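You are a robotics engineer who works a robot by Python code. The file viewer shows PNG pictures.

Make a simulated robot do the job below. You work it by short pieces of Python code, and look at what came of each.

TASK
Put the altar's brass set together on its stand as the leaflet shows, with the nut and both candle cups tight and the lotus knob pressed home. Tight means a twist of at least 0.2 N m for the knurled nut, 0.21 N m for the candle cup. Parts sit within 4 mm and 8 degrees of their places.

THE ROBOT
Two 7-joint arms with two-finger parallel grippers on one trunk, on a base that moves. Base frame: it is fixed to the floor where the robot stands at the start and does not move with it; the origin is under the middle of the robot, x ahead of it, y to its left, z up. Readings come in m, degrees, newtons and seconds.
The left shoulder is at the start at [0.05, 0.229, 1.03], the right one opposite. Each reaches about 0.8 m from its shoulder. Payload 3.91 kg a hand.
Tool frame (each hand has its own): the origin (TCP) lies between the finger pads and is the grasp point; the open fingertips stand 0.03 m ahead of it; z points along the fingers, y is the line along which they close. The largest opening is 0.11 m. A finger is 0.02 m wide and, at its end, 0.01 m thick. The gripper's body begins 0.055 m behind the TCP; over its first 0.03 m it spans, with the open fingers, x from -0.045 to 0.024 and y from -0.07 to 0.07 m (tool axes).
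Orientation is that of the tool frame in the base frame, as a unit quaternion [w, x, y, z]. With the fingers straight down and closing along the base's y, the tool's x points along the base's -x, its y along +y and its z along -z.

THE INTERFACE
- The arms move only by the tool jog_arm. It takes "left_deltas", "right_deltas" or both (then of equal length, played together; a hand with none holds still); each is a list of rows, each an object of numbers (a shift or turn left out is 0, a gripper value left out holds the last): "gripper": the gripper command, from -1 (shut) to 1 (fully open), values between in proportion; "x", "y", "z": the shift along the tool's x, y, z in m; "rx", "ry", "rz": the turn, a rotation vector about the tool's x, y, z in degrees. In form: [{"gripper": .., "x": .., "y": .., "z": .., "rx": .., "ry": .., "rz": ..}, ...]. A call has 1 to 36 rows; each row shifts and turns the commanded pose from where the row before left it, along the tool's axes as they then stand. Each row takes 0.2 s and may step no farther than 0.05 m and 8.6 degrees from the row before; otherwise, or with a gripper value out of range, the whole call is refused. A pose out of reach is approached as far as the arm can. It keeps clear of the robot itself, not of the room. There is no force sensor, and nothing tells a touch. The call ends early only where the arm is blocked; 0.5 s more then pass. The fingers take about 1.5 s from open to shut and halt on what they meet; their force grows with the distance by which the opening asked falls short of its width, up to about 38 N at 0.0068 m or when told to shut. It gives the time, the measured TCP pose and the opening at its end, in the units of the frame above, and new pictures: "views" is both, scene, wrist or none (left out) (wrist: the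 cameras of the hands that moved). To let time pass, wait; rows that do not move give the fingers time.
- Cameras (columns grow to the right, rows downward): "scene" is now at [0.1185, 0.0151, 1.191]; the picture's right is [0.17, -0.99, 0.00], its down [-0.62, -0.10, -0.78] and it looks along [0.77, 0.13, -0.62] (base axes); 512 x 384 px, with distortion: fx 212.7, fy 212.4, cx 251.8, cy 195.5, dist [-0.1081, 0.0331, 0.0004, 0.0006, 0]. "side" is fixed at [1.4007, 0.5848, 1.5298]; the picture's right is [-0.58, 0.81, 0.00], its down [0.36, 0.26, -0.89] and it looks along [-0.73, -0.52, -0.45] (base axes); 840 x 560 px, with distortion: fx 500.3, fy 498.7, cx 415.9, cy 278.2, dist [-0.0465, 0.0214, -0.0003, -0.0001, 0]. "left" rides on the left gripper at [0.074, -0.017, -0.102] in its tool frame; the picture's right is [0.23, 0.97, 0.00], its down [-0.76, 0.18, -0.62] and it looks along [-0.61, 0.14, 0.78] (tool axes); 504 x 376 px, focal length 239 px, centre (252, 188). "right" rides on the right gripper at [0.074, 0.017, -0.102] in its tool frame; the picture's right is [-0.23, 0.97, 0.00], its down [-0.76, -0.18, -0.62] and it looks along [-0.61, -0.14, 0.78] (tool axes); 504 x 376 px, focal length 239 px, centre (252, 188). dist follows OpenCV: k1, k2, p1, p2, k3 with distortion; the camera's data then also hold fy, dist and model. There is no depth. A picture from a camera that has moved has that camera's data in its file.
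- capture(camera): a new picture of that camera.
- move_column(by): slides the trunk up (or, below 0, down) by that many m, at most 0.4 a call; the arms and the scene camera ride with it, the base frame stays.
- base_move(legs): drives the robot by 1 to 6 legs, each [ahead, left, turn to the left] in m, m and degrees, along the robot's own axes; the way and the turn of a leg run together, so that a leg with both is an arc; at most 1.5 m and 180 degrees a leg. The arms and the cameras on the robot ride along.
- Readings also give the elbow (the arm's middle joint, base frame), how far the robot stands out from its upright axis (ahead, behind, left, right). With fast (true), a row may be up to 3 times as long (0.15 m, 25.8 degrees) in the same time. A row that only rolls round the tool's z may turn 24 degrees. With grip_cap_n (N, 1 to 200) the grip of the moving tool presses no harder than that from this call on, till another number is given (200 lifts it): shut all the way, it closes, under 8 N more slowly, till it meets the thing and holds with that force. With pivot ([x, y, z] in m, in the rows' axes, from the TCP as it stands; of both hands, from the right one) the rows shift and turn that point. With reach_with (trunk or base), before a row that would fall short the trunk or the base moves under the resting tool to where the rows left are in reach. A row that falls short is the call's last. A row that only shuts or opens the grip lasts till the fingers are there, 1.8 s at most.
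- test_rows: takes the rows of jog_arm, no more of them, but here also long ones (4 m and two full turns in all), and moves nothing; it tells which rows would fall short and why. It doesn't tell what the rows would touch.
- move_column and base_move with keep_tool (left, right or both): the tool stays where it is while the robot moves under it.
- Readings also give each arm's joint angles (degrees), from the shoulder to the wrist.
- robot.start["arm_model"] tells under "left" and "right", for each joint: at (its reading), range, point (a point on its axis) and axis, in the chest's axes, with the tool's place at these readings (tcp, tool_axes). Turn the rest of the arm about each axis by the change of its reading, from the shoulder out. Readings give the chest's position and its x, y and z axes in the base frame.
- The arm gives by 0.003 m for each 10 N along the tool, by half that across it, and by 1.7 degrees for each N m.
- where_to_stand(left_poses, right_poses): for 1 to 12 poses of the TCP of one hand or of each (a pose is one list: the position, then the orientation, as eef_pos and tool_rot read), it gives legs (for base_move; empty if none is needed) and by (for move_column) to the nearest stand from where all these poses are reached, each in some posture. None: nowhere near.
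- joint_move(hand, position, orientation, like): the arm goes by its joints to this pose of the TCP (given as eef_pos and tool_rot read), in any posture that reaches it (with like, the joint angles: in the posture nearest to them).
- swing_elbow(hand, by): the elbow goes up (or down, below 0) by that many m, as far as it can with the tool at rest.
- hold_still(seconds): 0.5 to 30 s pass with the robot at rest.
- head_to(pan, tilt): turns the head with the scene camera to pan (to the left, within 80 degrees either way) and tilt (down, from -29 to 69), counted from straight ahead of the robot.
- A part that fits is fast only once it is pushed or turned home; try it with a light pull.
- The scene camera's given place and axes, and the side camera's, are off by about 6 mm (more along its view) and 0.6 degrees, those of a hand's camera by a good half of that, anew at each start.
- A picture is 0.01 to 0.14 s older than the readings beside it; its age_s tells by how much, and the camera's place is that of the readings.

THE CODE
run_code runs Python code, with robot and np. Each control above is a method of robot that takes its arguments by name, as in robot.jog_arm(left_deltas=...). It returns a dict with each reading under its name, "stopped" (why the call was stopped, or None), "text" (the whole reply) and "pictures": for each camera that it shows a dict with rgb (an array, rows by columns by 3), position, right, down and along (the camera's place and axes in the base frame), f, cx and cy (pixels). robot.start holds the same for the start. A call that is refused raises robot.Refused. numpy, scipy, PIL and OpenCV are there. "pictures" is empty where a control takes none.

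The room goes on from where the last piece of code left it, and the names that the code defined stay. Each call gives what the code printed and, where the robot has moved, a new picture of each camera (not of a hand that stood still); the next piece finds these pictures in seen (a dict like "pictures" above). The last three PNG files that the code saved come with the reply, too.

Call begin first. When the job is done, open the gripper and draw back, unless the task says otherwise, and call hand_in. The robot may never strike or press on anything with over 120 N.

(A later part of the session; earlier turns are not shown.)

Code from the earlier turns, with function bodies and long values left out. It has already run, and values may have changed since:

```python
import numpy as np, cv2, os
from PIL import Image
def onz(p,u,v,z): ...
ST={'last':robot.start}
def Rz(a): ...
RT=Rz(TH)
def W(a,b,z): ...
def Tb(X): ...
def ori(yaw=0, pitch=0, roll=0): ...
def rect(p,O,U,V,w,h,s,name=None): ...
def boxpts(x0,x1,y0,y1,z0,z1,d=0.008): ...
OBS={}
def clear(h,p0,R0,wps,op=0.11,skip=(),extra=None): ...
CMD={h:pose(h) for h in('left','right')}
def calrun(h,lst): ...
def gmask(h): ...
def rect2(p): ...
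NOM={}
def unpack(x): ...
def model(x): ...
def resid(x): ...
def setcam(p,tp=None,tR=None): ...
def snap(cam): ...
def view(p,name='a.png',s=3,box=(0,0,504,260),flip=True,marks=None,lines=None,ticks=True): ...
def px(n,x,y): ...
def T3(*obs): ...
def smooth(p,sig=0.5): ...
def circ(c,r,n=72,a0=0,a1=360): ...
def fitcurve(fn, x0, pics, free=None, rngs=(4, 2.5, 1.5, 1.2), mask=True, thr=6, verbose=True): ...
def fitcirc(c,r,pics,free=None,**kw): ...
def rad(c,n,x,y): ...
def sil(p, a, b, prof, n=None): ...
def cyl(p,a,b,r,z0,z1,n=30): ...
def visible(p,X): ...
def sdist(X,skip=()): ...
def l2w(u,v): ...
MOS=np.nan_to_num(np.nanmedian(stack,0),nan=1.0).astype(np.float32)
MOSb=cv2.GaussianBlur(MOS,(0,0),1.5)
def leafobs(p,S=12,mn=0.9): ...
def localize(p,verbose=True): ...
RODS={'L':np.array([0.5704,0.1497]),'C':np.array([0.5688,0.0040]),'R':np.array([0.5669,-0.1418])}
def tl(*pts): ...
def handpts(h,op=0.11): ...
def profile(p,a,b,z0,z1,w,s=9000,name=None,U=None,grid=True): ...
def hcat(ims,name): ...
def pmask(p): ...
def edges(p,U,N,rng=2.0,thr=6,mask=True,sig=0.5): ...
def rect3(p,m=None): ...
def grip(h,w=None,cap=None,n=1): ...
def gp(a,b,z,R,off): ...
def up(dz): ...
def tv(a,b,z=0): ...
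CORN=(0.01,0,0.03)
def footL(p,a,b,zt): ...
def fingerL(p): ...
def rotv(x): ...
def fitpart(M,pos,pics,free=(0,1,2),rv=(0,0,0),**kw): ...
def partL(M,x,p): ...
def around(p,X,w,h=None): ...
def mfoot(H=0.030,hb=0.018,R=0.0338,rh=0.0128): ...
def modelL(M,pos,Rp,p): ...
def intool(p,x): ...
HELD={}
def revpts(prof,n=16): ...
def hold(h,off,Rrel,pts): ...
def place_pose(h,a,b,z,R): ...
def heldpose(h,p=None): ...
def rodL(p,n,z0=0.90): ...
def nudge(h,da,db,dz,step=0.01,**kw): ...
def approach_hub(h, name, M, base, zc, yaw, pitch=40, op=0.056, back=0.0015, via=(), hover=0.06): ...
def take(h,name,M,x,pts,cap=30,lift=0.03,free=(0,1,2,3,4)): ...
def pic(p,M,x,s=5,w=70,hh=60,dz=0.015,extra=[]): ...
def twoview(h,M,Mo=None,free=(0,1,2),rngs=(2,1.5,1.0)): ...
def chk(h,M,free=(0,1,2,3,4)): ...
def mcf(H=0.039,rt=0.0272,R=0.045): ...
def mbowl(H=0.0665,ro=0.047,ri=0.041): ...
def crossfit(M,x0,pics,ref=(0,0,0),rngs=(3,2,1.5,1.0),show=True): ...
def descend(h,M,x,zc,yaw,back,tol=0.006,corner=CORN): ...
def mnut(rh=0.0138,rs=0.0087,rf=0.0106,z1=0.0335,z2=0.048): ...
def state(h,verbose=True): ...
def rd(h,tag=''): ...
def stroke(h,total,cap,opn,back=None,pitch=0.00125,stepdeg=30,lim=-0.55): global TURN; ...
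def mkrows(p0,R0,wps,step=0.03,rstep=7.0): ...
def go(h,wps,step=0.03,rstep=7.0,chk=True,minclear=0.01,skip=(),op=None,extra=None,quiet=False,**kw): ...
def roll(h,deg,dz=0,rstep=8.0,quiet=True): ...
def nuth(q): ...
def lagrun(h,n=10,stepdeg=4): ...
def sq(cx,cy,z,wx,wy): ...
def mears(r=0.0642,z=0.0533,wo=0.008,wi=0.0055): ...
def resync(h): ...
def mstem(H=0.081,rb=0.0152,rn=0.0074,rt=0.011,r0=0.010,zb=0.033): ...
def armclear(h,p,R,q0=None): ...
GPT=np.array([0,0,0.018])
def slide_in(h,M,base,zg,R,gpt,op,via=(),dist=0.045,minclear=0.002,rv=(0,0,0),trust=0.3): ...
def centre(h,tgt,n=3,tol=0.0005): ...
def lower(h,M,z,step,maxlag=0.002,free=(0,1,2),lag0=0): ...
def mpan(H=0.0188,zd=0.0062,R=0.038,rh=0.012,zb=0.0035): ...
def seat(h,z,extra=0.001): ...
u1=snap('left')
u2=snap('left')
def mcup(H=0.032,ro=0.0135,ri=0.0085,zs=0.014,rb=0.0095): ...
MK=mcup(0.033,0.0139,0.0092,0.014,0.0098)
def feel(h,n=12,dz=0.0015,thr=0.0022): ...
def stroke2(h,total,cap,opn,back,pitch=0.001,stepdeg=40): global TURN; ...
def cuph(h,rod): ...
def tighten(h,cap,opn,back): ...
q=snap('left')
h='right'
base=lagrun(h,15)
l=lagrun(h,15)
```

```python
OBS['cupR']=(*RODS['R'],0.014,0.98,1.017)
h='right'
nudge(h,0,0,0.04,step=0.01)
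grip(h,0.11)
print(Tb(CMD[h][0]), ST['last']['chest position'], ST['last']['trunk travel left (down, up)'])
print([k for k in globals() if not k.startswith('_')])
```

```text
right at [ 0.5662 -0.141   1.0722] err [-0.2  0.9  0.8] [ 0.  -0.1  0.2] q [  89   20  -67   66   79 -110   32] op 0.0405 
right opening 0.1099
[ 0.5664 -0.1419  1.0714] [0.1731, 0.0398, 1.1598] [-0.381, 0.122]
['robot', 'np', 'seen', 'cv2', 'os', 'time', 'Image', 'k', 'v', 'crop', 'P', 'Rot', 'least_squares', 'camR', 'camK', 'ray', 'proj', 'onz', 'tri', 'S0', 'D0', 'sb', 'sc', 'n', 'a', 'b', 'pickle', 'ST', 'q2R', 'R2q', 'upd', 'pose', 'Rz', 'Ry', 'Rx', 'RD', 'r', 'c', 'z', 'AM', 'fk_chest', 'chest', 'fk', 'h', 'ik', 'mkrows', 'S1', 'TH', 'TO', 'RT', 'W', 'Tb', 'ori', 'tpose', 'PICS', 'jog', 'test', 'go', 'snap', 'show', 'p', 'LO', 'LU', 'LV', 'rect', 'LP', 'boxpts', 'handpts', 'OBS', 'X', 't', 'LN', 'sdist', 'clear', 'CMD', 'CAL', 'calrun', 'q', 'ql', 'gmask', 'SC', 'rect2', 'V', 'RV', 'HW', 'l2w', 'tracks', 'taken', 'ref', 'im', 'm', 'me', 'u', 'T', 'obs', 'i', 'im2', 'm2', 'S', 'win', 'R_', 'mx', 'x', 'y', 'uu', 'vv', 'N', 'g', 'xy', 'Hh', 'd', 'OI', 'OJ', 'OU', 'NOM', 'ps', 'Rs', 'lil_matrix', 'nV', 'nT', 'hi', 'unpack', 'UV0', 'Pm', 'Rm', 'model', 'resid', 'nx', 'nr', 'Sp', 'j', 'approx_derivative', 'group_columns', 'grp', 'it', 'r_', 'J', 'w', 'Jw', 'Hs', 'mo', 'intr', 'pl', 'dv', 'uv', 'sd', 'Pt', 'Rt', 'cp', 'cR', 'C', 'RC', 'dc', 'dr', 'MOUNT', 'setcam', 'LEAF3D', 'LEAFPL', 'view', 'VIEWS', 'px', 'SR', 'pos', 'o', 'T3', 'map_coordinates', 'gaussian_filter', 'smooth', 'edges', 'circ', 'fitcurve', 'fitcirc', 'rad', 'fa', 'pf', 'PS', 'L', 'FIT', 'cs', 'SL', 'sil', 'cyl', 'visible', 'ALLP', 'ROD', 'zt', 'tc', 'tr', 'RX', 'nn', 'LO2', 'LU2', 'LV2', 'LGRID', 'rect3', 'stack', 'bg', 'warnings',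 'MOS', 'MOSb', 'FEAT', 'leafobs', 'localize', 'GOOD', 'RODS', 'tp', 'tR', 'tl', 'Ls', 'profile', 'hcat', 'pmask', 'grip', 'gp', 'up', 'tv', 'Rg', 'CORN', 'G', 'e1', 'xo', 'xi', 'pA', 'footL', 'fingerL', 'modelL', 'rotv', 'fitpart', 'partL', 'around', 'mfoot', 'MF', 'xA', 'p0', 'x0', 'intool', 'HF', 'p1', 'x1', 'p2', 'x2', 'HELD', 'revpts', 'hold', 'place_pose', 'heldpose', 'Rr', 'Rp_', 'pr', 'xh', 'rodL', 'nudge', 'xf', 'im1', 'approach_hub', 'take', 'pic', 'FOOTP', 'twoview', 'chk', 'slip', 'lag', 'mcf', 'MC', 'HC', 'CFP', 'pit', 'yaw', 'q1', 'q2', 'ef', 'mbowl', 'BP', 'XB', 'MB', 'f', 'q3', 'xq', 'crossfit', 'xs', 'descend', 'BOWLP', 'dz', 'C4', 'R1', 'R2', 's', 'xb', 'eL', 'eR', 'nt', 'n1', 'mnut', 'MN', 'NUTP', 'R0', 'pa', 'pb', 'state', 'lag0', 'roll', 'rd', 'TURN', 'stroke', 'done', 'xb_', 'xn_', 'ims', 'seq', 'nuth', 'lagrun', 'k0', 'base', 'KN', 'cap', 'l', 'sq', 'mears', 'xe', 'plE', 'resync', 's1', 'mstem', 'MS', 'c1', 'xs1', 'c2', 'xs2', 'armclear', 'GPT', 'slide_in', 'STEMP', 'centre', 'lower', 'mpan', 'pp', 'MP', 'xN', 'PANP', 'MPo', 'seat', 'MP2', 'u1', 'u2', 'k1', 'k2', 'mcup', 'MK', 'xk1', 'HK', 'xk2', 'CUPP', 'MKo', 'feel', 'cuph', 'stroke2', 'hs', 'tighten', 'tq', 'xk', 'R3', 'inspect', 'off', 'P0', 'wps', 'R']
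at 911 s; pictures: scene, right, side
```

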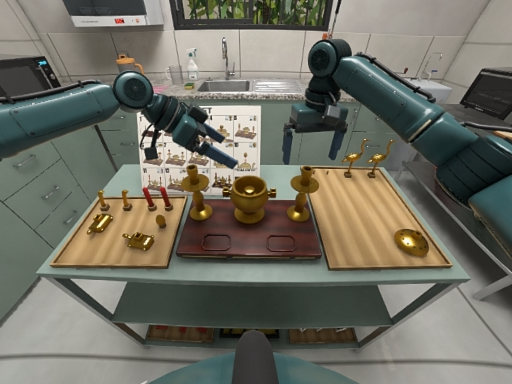

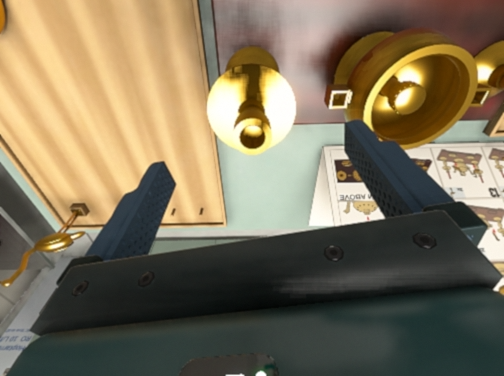

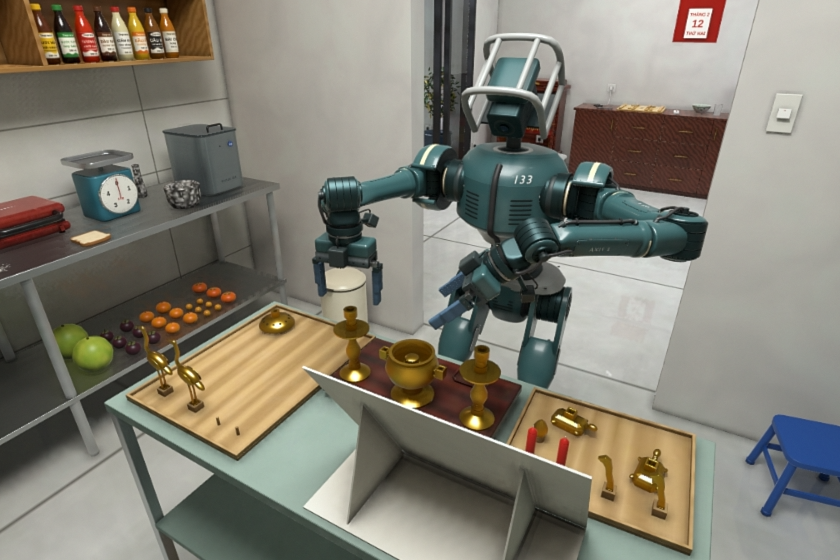

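```python
print(MOS.shape, MOS.dtype, MOSb.shape)
Image.fromarray(np.clip(MOS,0,255).astype(np.uint8)).save('m.png')
print(Tb(u1['position']),Tb(u2['position']))
a=view(u1,None,s=5,box=around(u1,W(0.611,0.43,0.875),110,60)); b=view(u2,None,s=5,box=around(u2,W(0.611,0.43,0.875),110,60))
Image.fromarray(a).save('a.png'); Image.fromarray(b).save('b.png')
print(CORN,GPT)
```

```text
(610, 840) float32 (610, 840)
[0.496  0.3089 1.0764] [0.5192 0.45   1.0373]
(0.01, 0, 0.03) [0.    0.    0.018]
at 911 s; pictures: m.png, a.png, b.png
```

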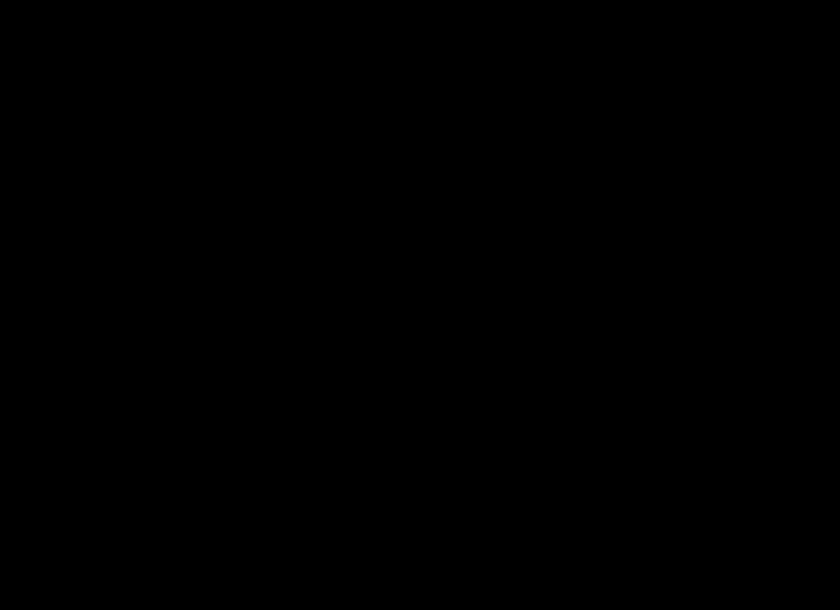

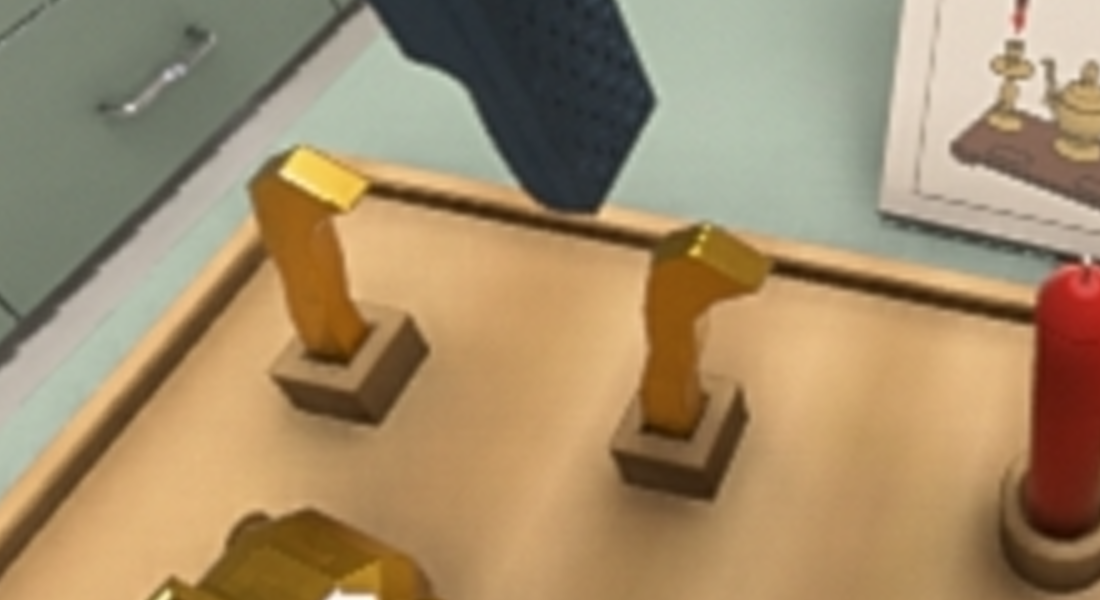

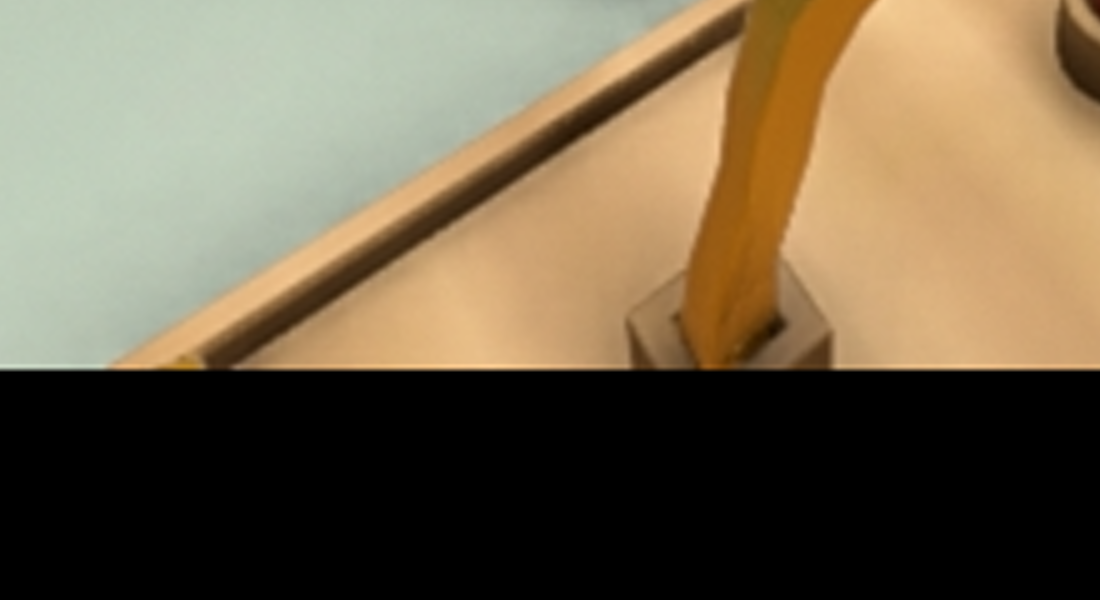

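```python
h='left'
R=ori(0,35)
print(armclear(h,W(0.585,0.43,0.96),R))
go(h,[(W(0.55,0.2,1.10),ori(-50,40)),(W(0.57,0.40,1.05),ori(-10,35)),(W(0.585,0.43,0.96),R)])
v1=snap(h); localize(v1)
view(v1,'a.png',s=5,box=around(v1,W(0.611,0.43,0.872),110,70))
```

```text
(array([  92,   67, -101,   86,   77,  -49,   25]), np.float64(0.0), [(np.float64(0.306), 'table'), (np.float64(0.184), 'hand1')])
left at [0.5828 0.4302 0.9587] err [-2.3  0.2 -1.3] [-0.3  0.3 -0.2] q [  99   67 -109   86   80  -47   25] op 0.1098 (0.0197, 'hand2', 3.0)
  loc 278 n 34 d mm [ 0.34 -0.66  0.8 ] deg [-0.   -0.03  0.01] sd [0.2  0.14 0.19] res 0.04 true-cmd [-1.91 -0.44 -0.47]
at 915 s; pictures: scene, left, side, a.png
```

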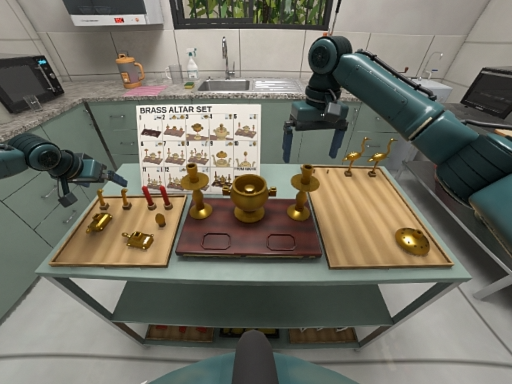

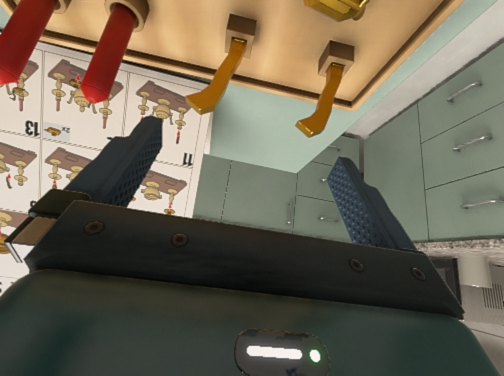

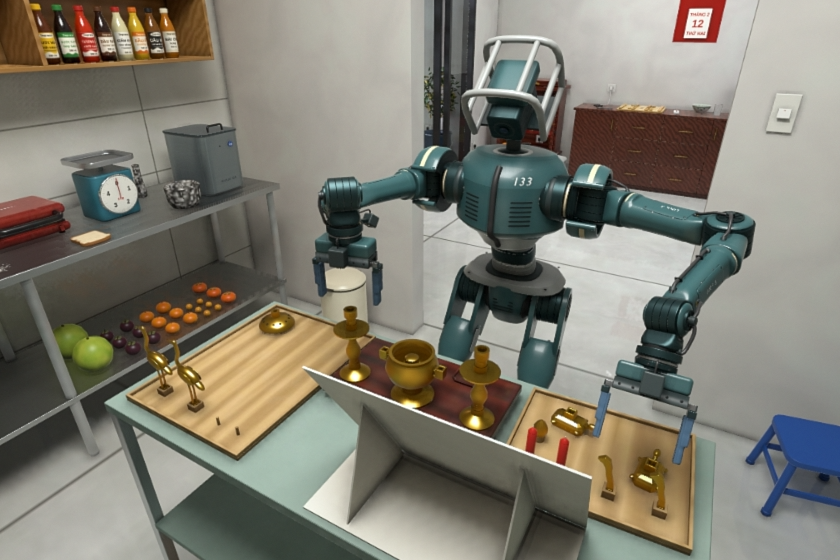

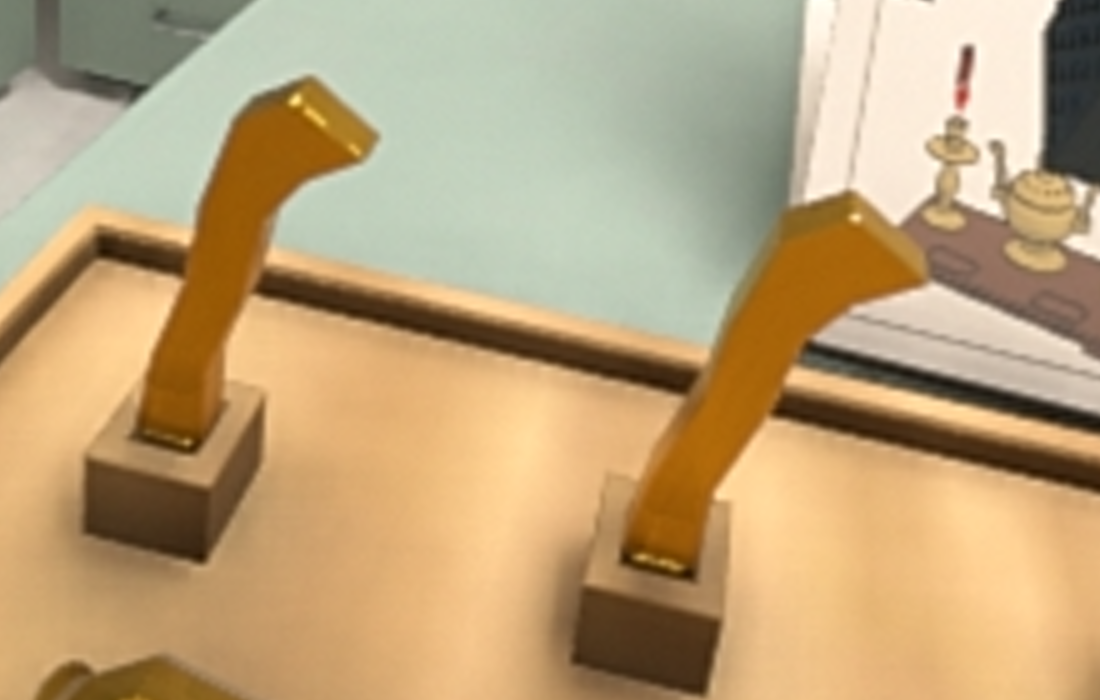

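```python
h='left'
for P_,R in [((0.61,0.47,0.915),ori(-90,0)),((0.61,0.47,0.915),ori(-90,25)),((0.61,0.39,0.915),ori(-90,0)),((0.61,0.39,0.915),ori(90,0)),((0.569,0.07,1.015),ori(90,0)),((0.569,0.07,1.015),ori(-90,0)),((0.567,-0.06,1.015),ori(-90,0)),((0.567,-0.06,1.015),ori(-90,25)),((0.567,-0.06,1.06),ori(-90,0))]:
    print(P_,armclear(h,W(*P_),R))
```

```text
(0.61, 0.47, 0.915) (array([  86,   27, -107,    8,  109,  -84, -110]), np.float64(0.0015), [(np.float64(0.216), 'turB'), (np.float64(0.14), 'hand2')])
(0.61, 0.47, 0.915) (array([  85,   33, -111,    7,  135,  -88, -117]), np.float64(0.0211), [(np.float64(0.22), 'turB'), (np.float64(0.134), 'hand2')])
(0.61, 0.39, 0.915) (array([  89,   35, -101,   40,   99,  -82,  -86]), np.float64(0.0), [(np.float64(0.243), 'turB'), (np.float64(0.139), 'cand1_w')])
(0.61, 0.39, 0.915) (array([  90,   35, -106,   40,  102,  -80,   94]), np.float64(0.0), [(np.float64(0.248), 'turB'), (np.float64(0.139), 'cand1_w')])
(0.569, 0.07, 1.015) (array([ 104,   12, -107,   60,  109,  -85,  136]), np.float64(0.0), [(np.float64(0.253), 'cupL'), (np.float64(0.141), 'cupL')])
(0.569, 0.07, 1.015) (array([100,  13, -99,  60, 102, -89, -43]), np.float64(0.0), [(np.float64(0.241), 'cupL'), (np.float64(0.139), 'cupL')])
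(0.567, -0.06, 1.015) (array([ 97, -13, -96,  33, 100, -92, -44]), np.float64(0.0), [(np.float64(0.211), 'cupL'), (np.float64(0.145), 'cupR')])
(0.567, -0.06, 1.015) (array([ 93,   5, -88,  55, 108, -74, -42]), np.float64(0.0), [(np.float64(0.2), 'cupL'), (np.float64(0.128), 'cupL')])
(0.567, -0.06, 1.06) (array([101, -15, -94,  28, 101, -96, -47]), np.float64(0.0), [(np.float64(0.23), 'cupL'), (np.float64(0.188), 'cupR')])
at 915 s; pictures: none, as the robot has not moved
```

```python
h='left'
RH1=ori(-90,6)
print(armclear(h,W(0.611,0.395,0.965),RH1))
go(h,[(W(0.585,0.41,0.99),ori(-20,25)),(W(0.60,0.40,0.985),ori(-60,10)),(W(0.611,0.398,0.96),RH1)])
v2=snap(h); localize(v2)
view(v2,'b.png',s=6,box=around(v2,W(0.611,0.40,0.872),80,70))
```

```text
(array([ 92,  36, -97,  35, 102, -88, -91]), np.float64(0.0), [(np.float64(0.259), 'turB'), (np.float64(0.172), 'leaflet')])
left at [0.6109 0.3989 0.9594] err [-0.1  0.9 -0.6] [-0. -0. -0.] q [ 93  36 -99  36 103 -88 -91] op 0.1098 (0.0197, 'hand2', 0.0)
  loc 279 no leaflet 7
at 919 s; pictures: scene, left, side, b.png
```

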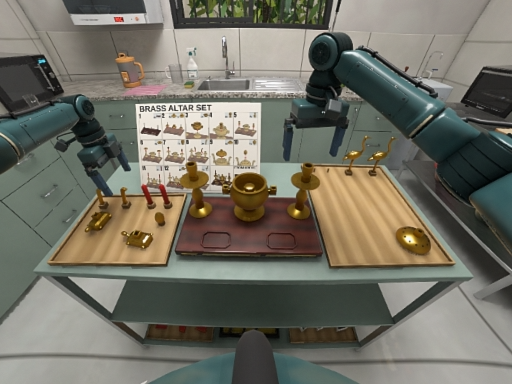

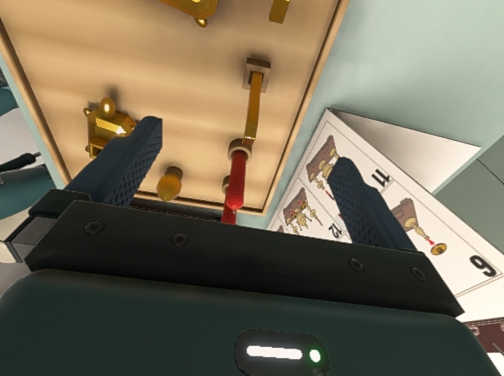

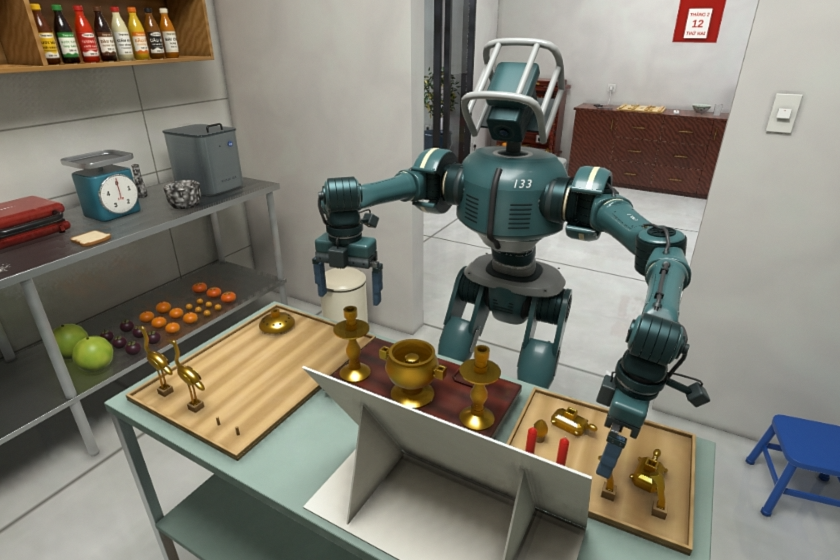

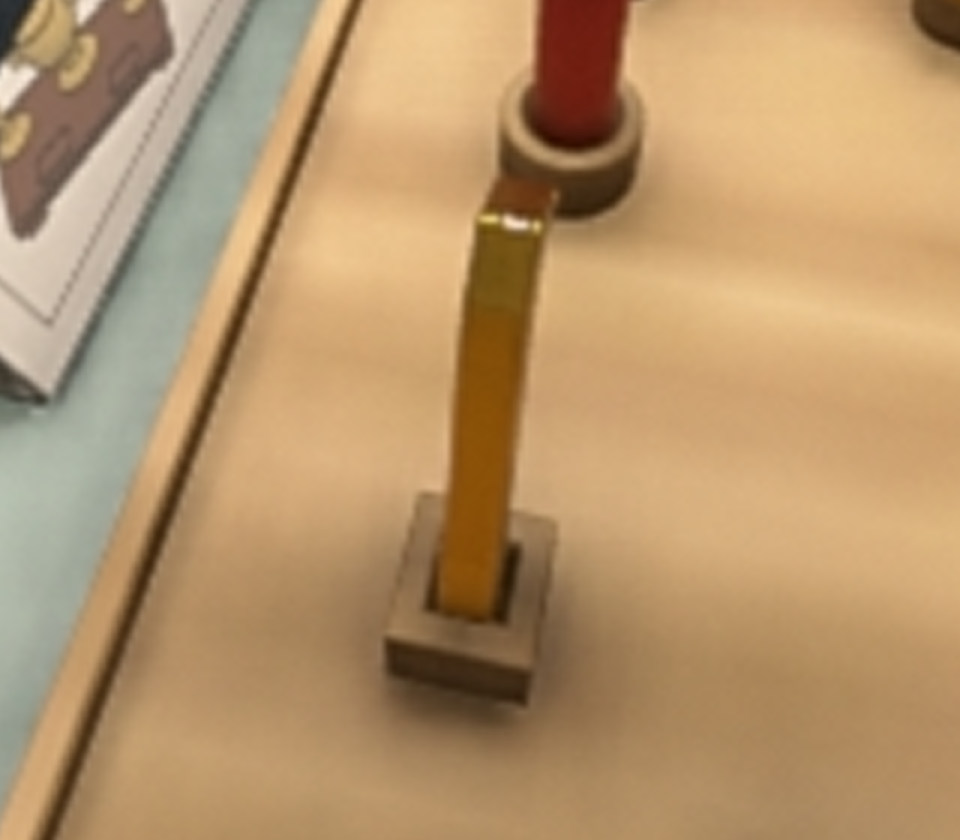

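```python
# holder 1 top corners
print(T3(px('a',577,588),px('b',535,668)))  # -a,+b
print(T3(px('a',724,618),px('b',556,520)))  # -a,-b
print(T3(px('a',607,475),px('b',386,642)))  # +a,+b
print('tip',T3(px('a',925,282),px('b',556,190)))
print('top',T3(px('a',850,222),px('b',541,228)))
for q_ in [(577,588),(724,618),(607,475),(730,503),(84,458),(211,487),(266,387)]: print(q_,Tb(onz(*px('a',*q_),0.842)))
for q_ in [(535,668),(556,520),(386,642),(418,492),(423,606),(503,621),(523,543)]: print(q_,Tb(onz(*px('b',*q_),0.842)))
```

```text
(array([0.5981, 0.419 , 0.8423]), np.float64(0.3))
(array([0.5997, 0.3978, 0.8422]), np.float64(1.1))
(array([0.6194, 0.4194, 0.8418]), np.float64(1.7))
tip (array([0.6061, 0.3808, 0.901 ]), np.float64(1.2))
top (array([0.606 , 0.3918, 0.9079]), np.float64(0.5))
(577, 588) [0.5985 0.4188 0.842 ]
(724, 618) [0.6004 0.397  0.842 ]
(607, 475) [0.6201 0.4183 0.842 ]
(730, 503) [0.6211 0.3978 0.842 ]
(84, 458) [0.5968 0.4977 0.842 ]
(211, 487) [0.598  0.4769 0.842 ]
(266, 387) [0.6193 0.4781 0.842 ]
(535, 668) [0.5981 0.4191 0.842 ]
(556, 520) [0.5994 0.3986 0.842 ]
(386, 642) [0.6189 0.4207 0.842 ]
(418, 492) [0.6202 0.3994 0.842 ]
(423, 606) [0.6151 0.4149 0.842 ]
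(503, 621) [0.6037 0.4142 0.842 ]
(523, 543) [0.6034 0.403  0.842 ]
at 919 s; pictures: none, as the robot has not moved
```

```python
Ud=np.array([0.05,-1,0.]); Ud/=np.linalg.norm(Ud)
i1=profile(v1,0.6092-0.004,0.4088,0.825,0.915,0.035,s=8000,U=Ud)
i2=profile(v1,0.608-0.004,0.4878,0.825,0.915,0.035,s=8000,U=Ud)
hcat([i2,i1],'c.png')
print(T3(px('a',850,222),px('b',541,228)), Tb(onz(*px('b',476,218),0.9079)), Tb(onz(*px('b',541,228),0.9079)))
```

```text
(array([0.606 , 0.3918, 0.9079]), np.float64(0.5)) [0.6136 0.3928 0.9079] [0.6059 0.3922 0.9079]
at 919 s; pictures: c.png
```

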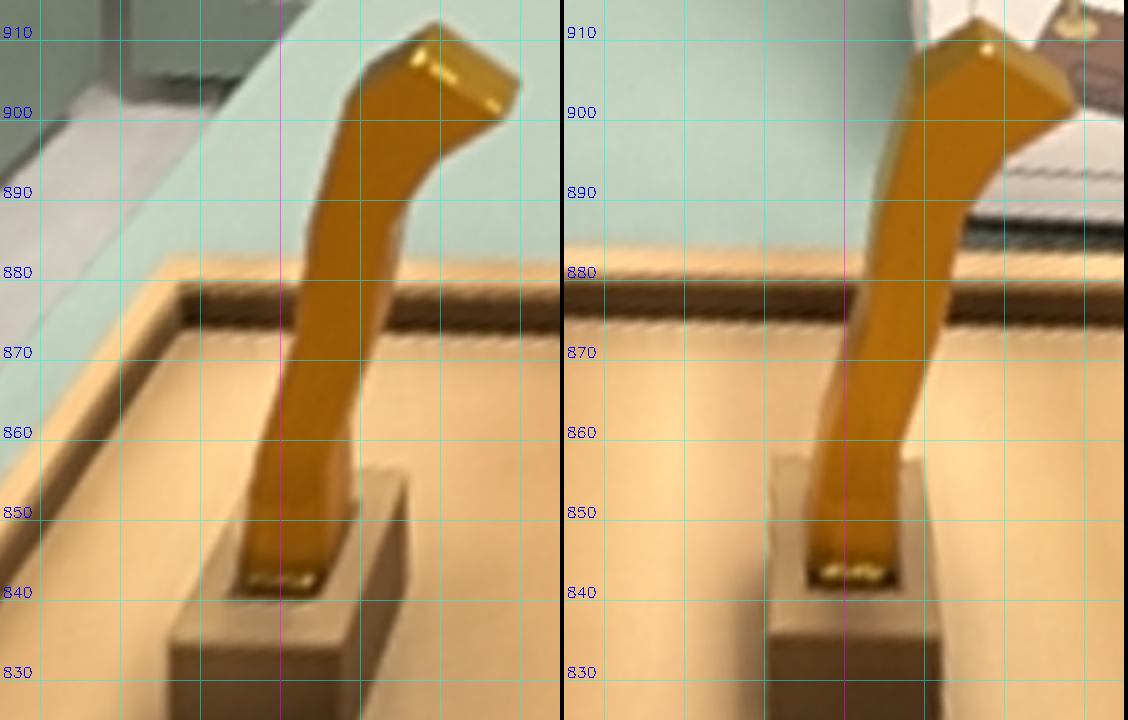

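```python
h='left'
OBS['hand1']=(0.6095,0.397,0.0,0.8,0.91)
RH1=ori(-87,6)
grip(h,0.034)
go(h,[(gp(0.6095,0.399,0.925,RH1,(0,0,0.02)),RH1,0.012)],minclear=0.004)
p=snap(h); localize(p)
# handle model: x toward tip, y thickness, z up from holder floor
HP=np.array([(-0.0047,0.016),(-0.003,0.029),(0.003,0.052),(0.005,0.063),(0.0095,0.075),(0.0175,0.082),(0.028,0.0738),(0.020,0.068),(0.0155,0.062),(0.013,0.052),(0.007,0.031),(0.0055,0.016)])
def mhandle(t=0.004):
    M=[]
    for s in(1,-1):
        for i in range(len(HP)-1): M.append(('l',(HP[i,0],s*t,HP[i,1]),(HP[i+1,0],s*t,HP[i+1,1])))
    return M
xh1=np.array([0.6092,0.4088,0.827,0,0,np.radians(-87)])
Image.fromarray(pic(p,mhandle(),xh1,s=6,w=70,hh=70,dz=0.05,extra=fingerL(p))).save('a.png')
```

```text
left opening 0.0342
left at [0.609  0.4008 0.9428] err [-0.4 -0.3 -2.1] [ 0.1  0.2 -0. ] q [ 91  37 -98  37 102 -86 -88] op 0.0342 (0.0178, 'hand1', 1.0)
  loc 280 no leaflet 6
at 923 s; pictures: scene, left, side, a.png
```

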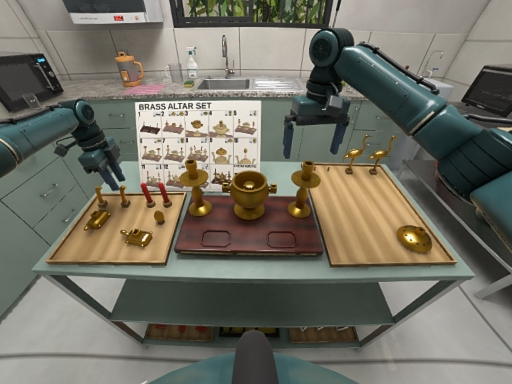

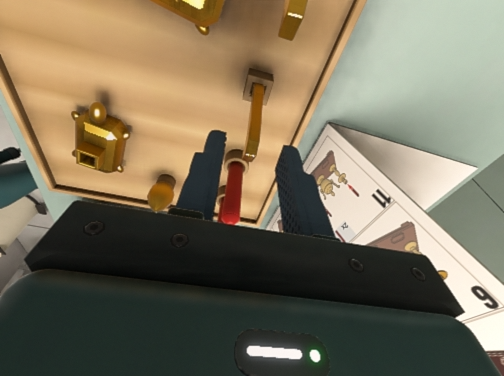

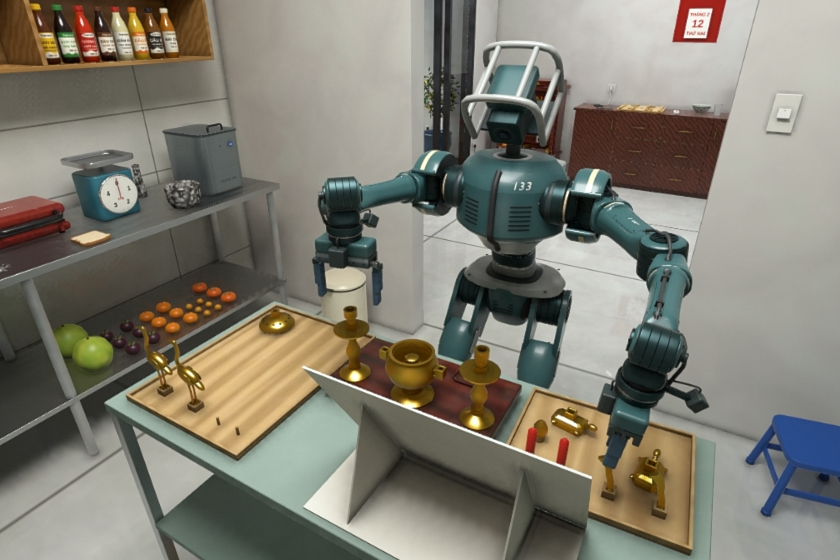

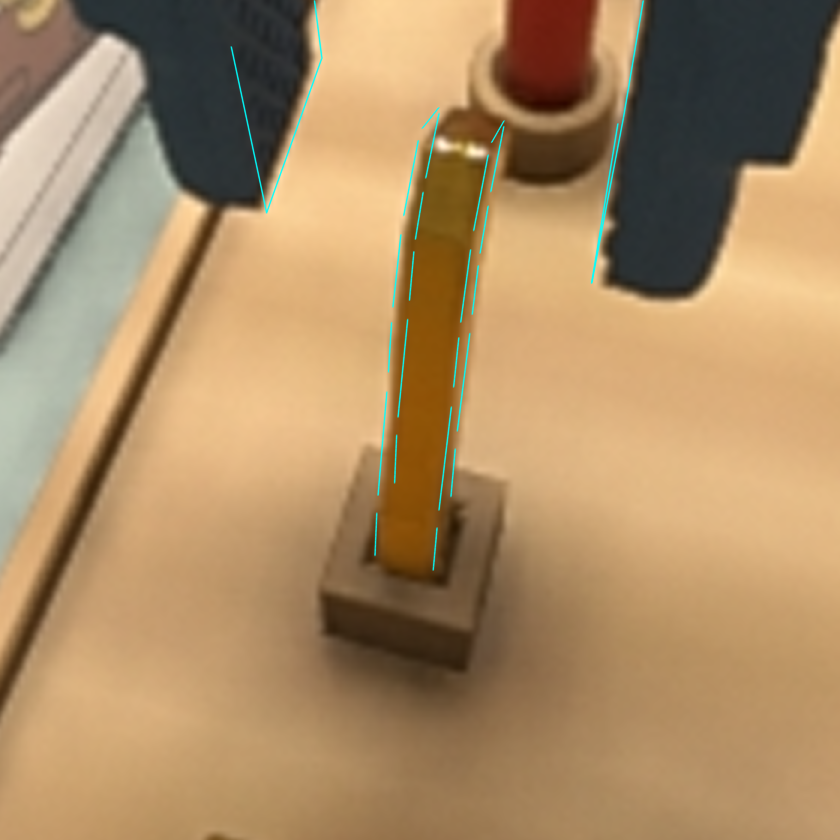

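```python
h='left'
go(h,[(gp(0.6098,0.398,0.888,RH1,(0,0,0.02)),RH1,0.008)],minclear=0.004)
pg=snap(h)
grip(h,None,cap=25)
pg2=snap(h)
OBS.pop('hand1')
nudge(h,0,0,0.008,step=0.002); nudge(h,0,0,0.025,step=0.005)
p=snap(h); localize(p)
x=xh1.copy(); x[2]+=0.033
hcat([pic(pg2,mhandle(),xh1,s=6,w=45,hh=70,dz=0.04,extra=fingerL(pg2)),view(p,None,s=6,box=around(p,W(*x[:3])+up(0.04),45,70))],'a.png')
```

```text
left at [0.6097 0.4009 0.9085] err [0.  0.9 0.6] [0.1 0.1 0. ] q [ 88  37 -97  37 102 -84 -88] op 0.0342 (0.0167, 'hand1', 1.0)
left opening 0.0079
left at [0.6099 0.3999 0.9153] err [ 0.2 -0.2 -0.7] [ 0.1 -0.1 -0. ] q [ 89  37 -97  37 102 -85 -88] op 0.0079 
left at [0.6083 0.4001 0.9398] err [-1.4 -0.  -1.2] [ 0.1 -0.1 -0. ] q [ 92  37 -96  37 101 -87 -87] op 0.0079 
  loc 283 n 12 d mm [ 1.24 -0.35  1.04] deg [ 0.01 -0.03 -0.02] sd [0.28 0.23 0.33] res 0.02 true-cmd [-0.14 -0.4  -0.16]
at 928 s; pictures: scene, left, side, a.png
```

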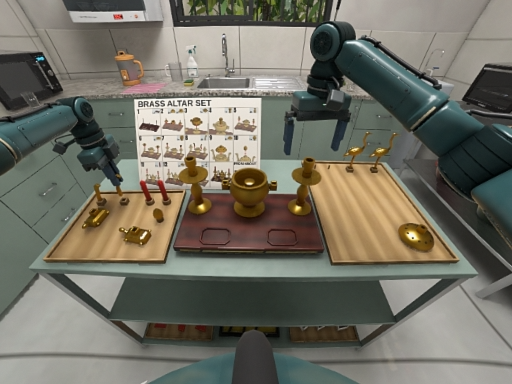

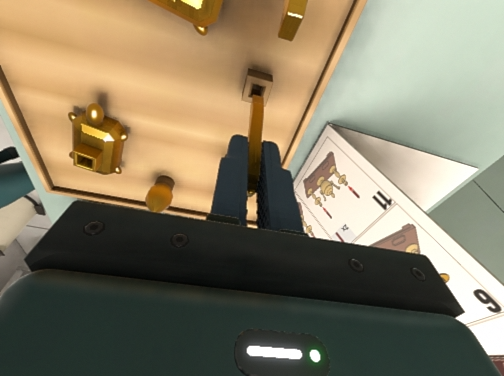

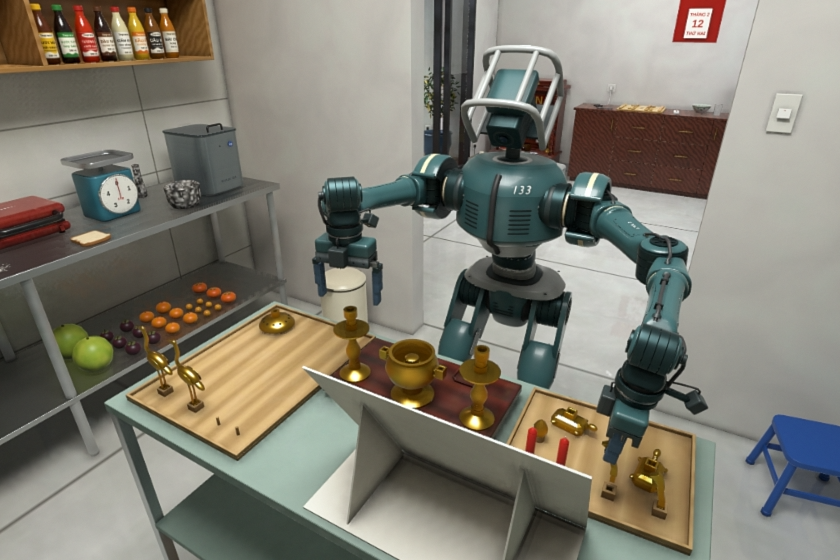

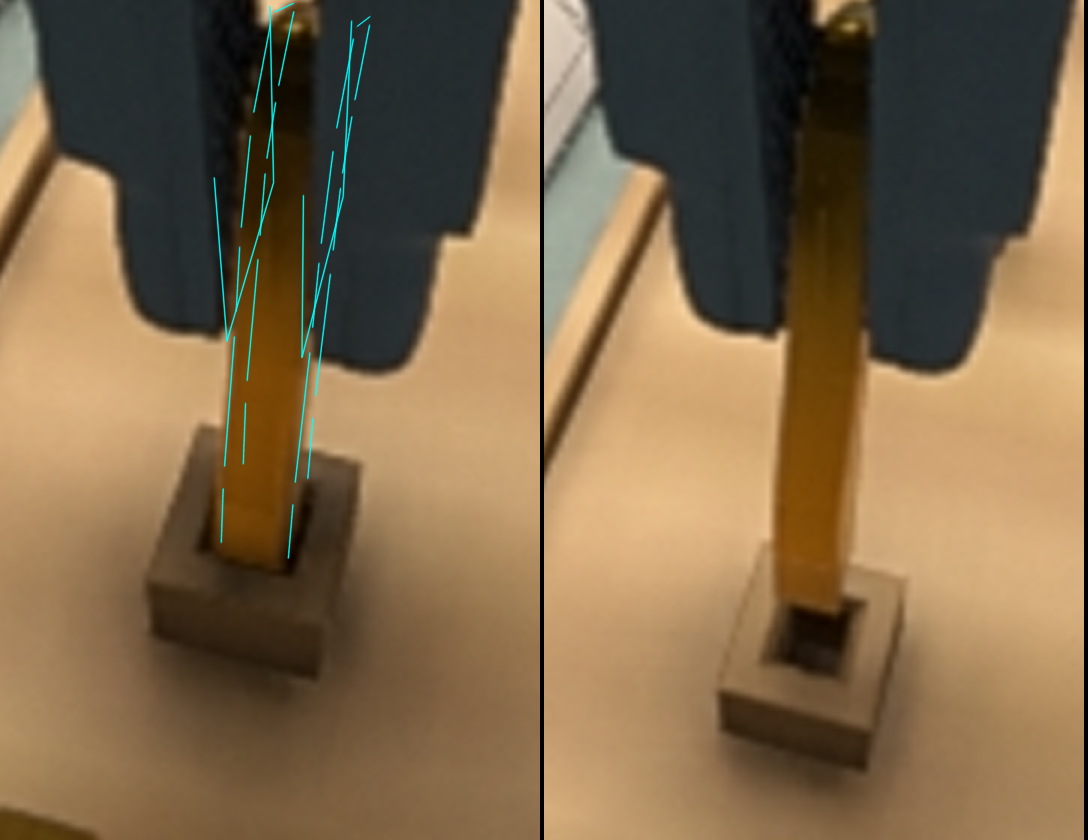

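```python
h='left'
nudge(h,0,0,0.03,step=0.01)
p=snap(h); localize(p)
x=xh1.copy(); x[2]+=0.063
Image.fromarray(view(p,None,s=10,box=around(p,W(*x[:3])+up(0.02),40,40))).save('a.png')
# provisional hold model
T=pg2['T']; o=T[1].T@(W(0.6092,0.4088,0.827)-T[0]); o[1]=0
HANDP=np.vstack([boxpts(-0.005,0.005,-0.005,0.005,0,0.03,0.005),boxpts(-0.002,0.015,-0.004,0.004,0.03,0.06,0.006),boxpts(0.005,0.028,-0.004,0.004,0.06,0.082,0.006)])
hold(h,o,RH1.T@RT@Rz(-87),HANDP); print(o,heldpose(h,p))
for P_,R in [((0.50,-0.075,0.975),ori(10,50)),((0.48,-0.075,0.97),ori(10,55)),((0.50,-0.06,0.96),ori(0,50)),((0.50,-0.08,0.98),ori(20,45))]:
    print(P_,armclear('right',W(*P_),R), clear('right',W(*P_),R,[(W(*P_),R)]), Tb(W(*P_)+R@NOM['right'][0]))
```

```text
left at [0.6107 0.3998 0.9703] err [ 1.  -0.4 -0.7] [-0.  -0.2 -0. ] q [ 94  37 -95  37 100 -91 -87] op 0.0079 
  loc 284 n 15 d mm [-0.6   0.06  0.26] deg [ 0.03 -0.01 -0.04] sd [0.24 0.22 0.3 ] res 0.03 true-cmd [ 0.39 -0.29 -0.41]
[0.0164 0.     0.08  ] [ 0.6099  0.4078  0.8893 -0.     -0.003  -1.52  ]
(0.5, -0.075, 0.975) (array([ 65,  34, -70, 121,  28, -86,  67]), np.float64(0.0), [(np.float64(0.143), 'table'), (np.float64(0.153), 'table')]) (-0.0027, 'panR_d', 1.0) [ 0.3733 -0.0796  0.9839]
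(0.48, -0.075, 0.97) (array([ 61,  35, -72, 126,  19, -86,  70]), np.float64(0.0), [(np.float64(0.133), 'table'), (np.float64(0.143), 'table')]) (0.0079, 'panR_d', 1.0) [ 0.353  -0.0796  0.9679]
(0.5, -0.06, 0.96) (array([ 67,  27, -76, 117,  23, -94,  78]), np.float64(0.0), [(np.float64(0.139), 'table'), (np.float64(0.149), 'table')]) (-0.0076, 'bowlC', 0.0) [ 0.3744 -0.0425  0.9689]
(0.5, -0.08, 0.98) (array([ 65,  37, -66, 119,  40, -80,  54]), np.float64(0.0), [(np.float64(0.152), 'table'), (np.float64(0.149), 'cupR')]) (-0.0029, 'panR_d', 0.0) [ 0.3772 -0.1061  0.9998]
at 929 s; pictures: scene, left, side, a.png
```

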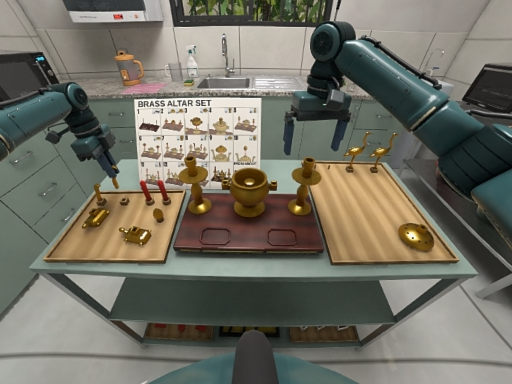

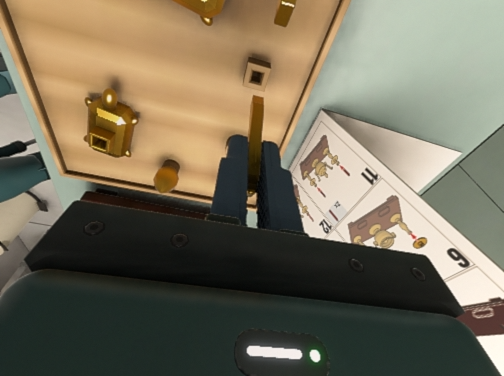

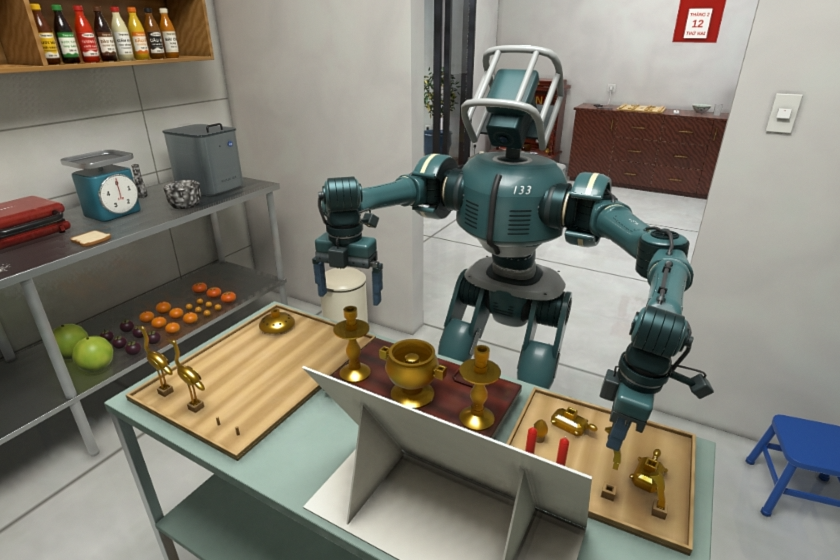

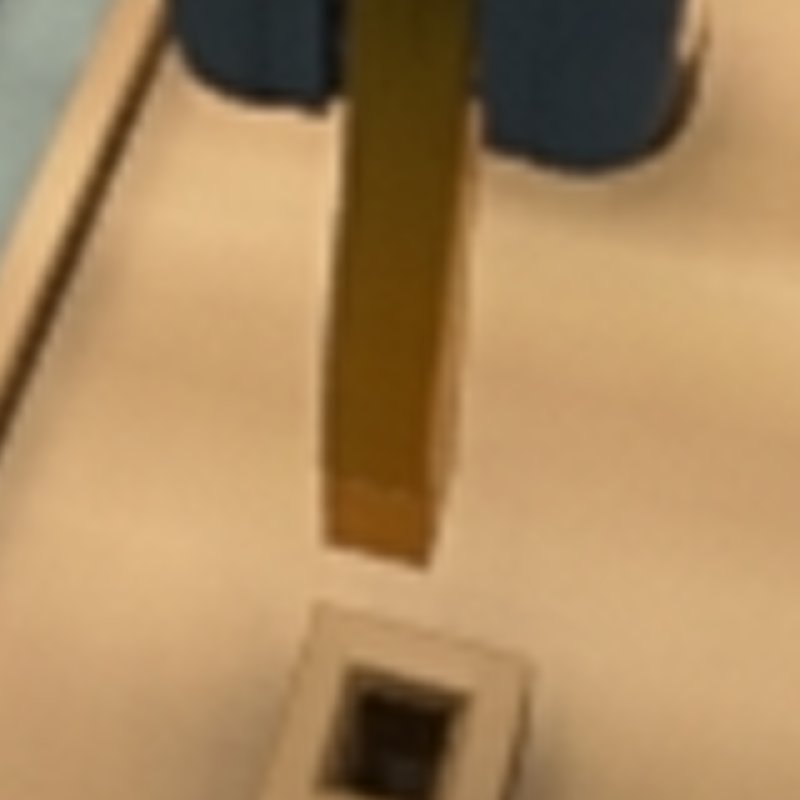

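```python
go('right',[(W(0.47,-0.12,1.07),ori(15,30)),(W(0.475,-0.07,0.985),ori(5,52))],minclear=0.008)
q=snap('right'); localize(q)
XBW=np.array([0.5679,0.0044,0.8927,0,0,np.radians(88.9)])
h='left'; RP=ori(-91.1,6)
G=place_pose(h,0.5667,-0.0598,0.975,RP); print(armclear(h,G,RP))
go(h,[(place_pose(h,0.60,0.39,1.04,RH1),RH1),(place_pose(h,0.575,0.10,1.045,RP),RP),(place_pose(h,0.5667,-0.0598,1.02,RP),RP),(G,RP,0.015)],extra=HELD[h]['ex'])
pa=snap(h); localize(pa); pb=snap('right'); localize(pb); xh=heldpose(h,pa); print(xh)
E=W(0.5667,-0.0598,0.9463)
hcat([view(pa,None,s=7,box=around(pa,E+up(0.02),35,55),lines=partL(mears(),XBW,pa)),view(pb,None,s=7,box=around(pb,E+up(0.04),40,60))],'a.png')
Image.fromarray(profile(pb,0.5667-0.004,-0.0598,0.92,1.04,0.035,s=8000,U=(0,-1,0))).save('b.png')
```

```text
right at [ 0.4754 -0.0698  0.9859] err [0.3 0.2 0.9] [0.3 0.1 0. ] q [ 76  33 -83 126  28 -90  83] op 0.1099 (0.0194, 'panR_d', 2.0)
  loc 285 n 97 d mm [ 0.15 -0.52  0.27] deg [-0.1  -0.06  0.02] sd [0.14 0.11 0.19] res 0.04 true-cmd [ 0.49 -0.31  1.15]
(array([103, -12, -95,  31, 108, -93, -47]), np.float64(0.0), [(np.float64(0.222), 'cupL'), (np.float64(0.187), 'cupR')])
left at [ 0.5653 -0.0674  1.057 ] err [-1.3  0.3  0.7] [-0.1  0.  -0.2] q [103 -11 -94  34 106 -93 -46] op 0.0079 (0.0169, 'bowlC', 4.0)
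  loc 286 n 15 d mm [ 1.03  0.54 -0.22] deg [ 0.07 -0.02 -0.02] sd [0.29 0.22 0.26] res 0.05 true-cmd [-0.24  0.88  0.46]
  loc 287 n 97 d mm [-0.56 -0.74 -0.15] deg [ 0.09 -0.05  0.1 ] sd [0.16 0.12 0.19] res 0.05 true-cmd [ 0.04 -0.86  0.74]
[ 0.5665 -0.059   0.9755 -0.0003 -0.     -1.5936]
at 937 s; pictures: scene, right, left, side, a.png, b.png
```

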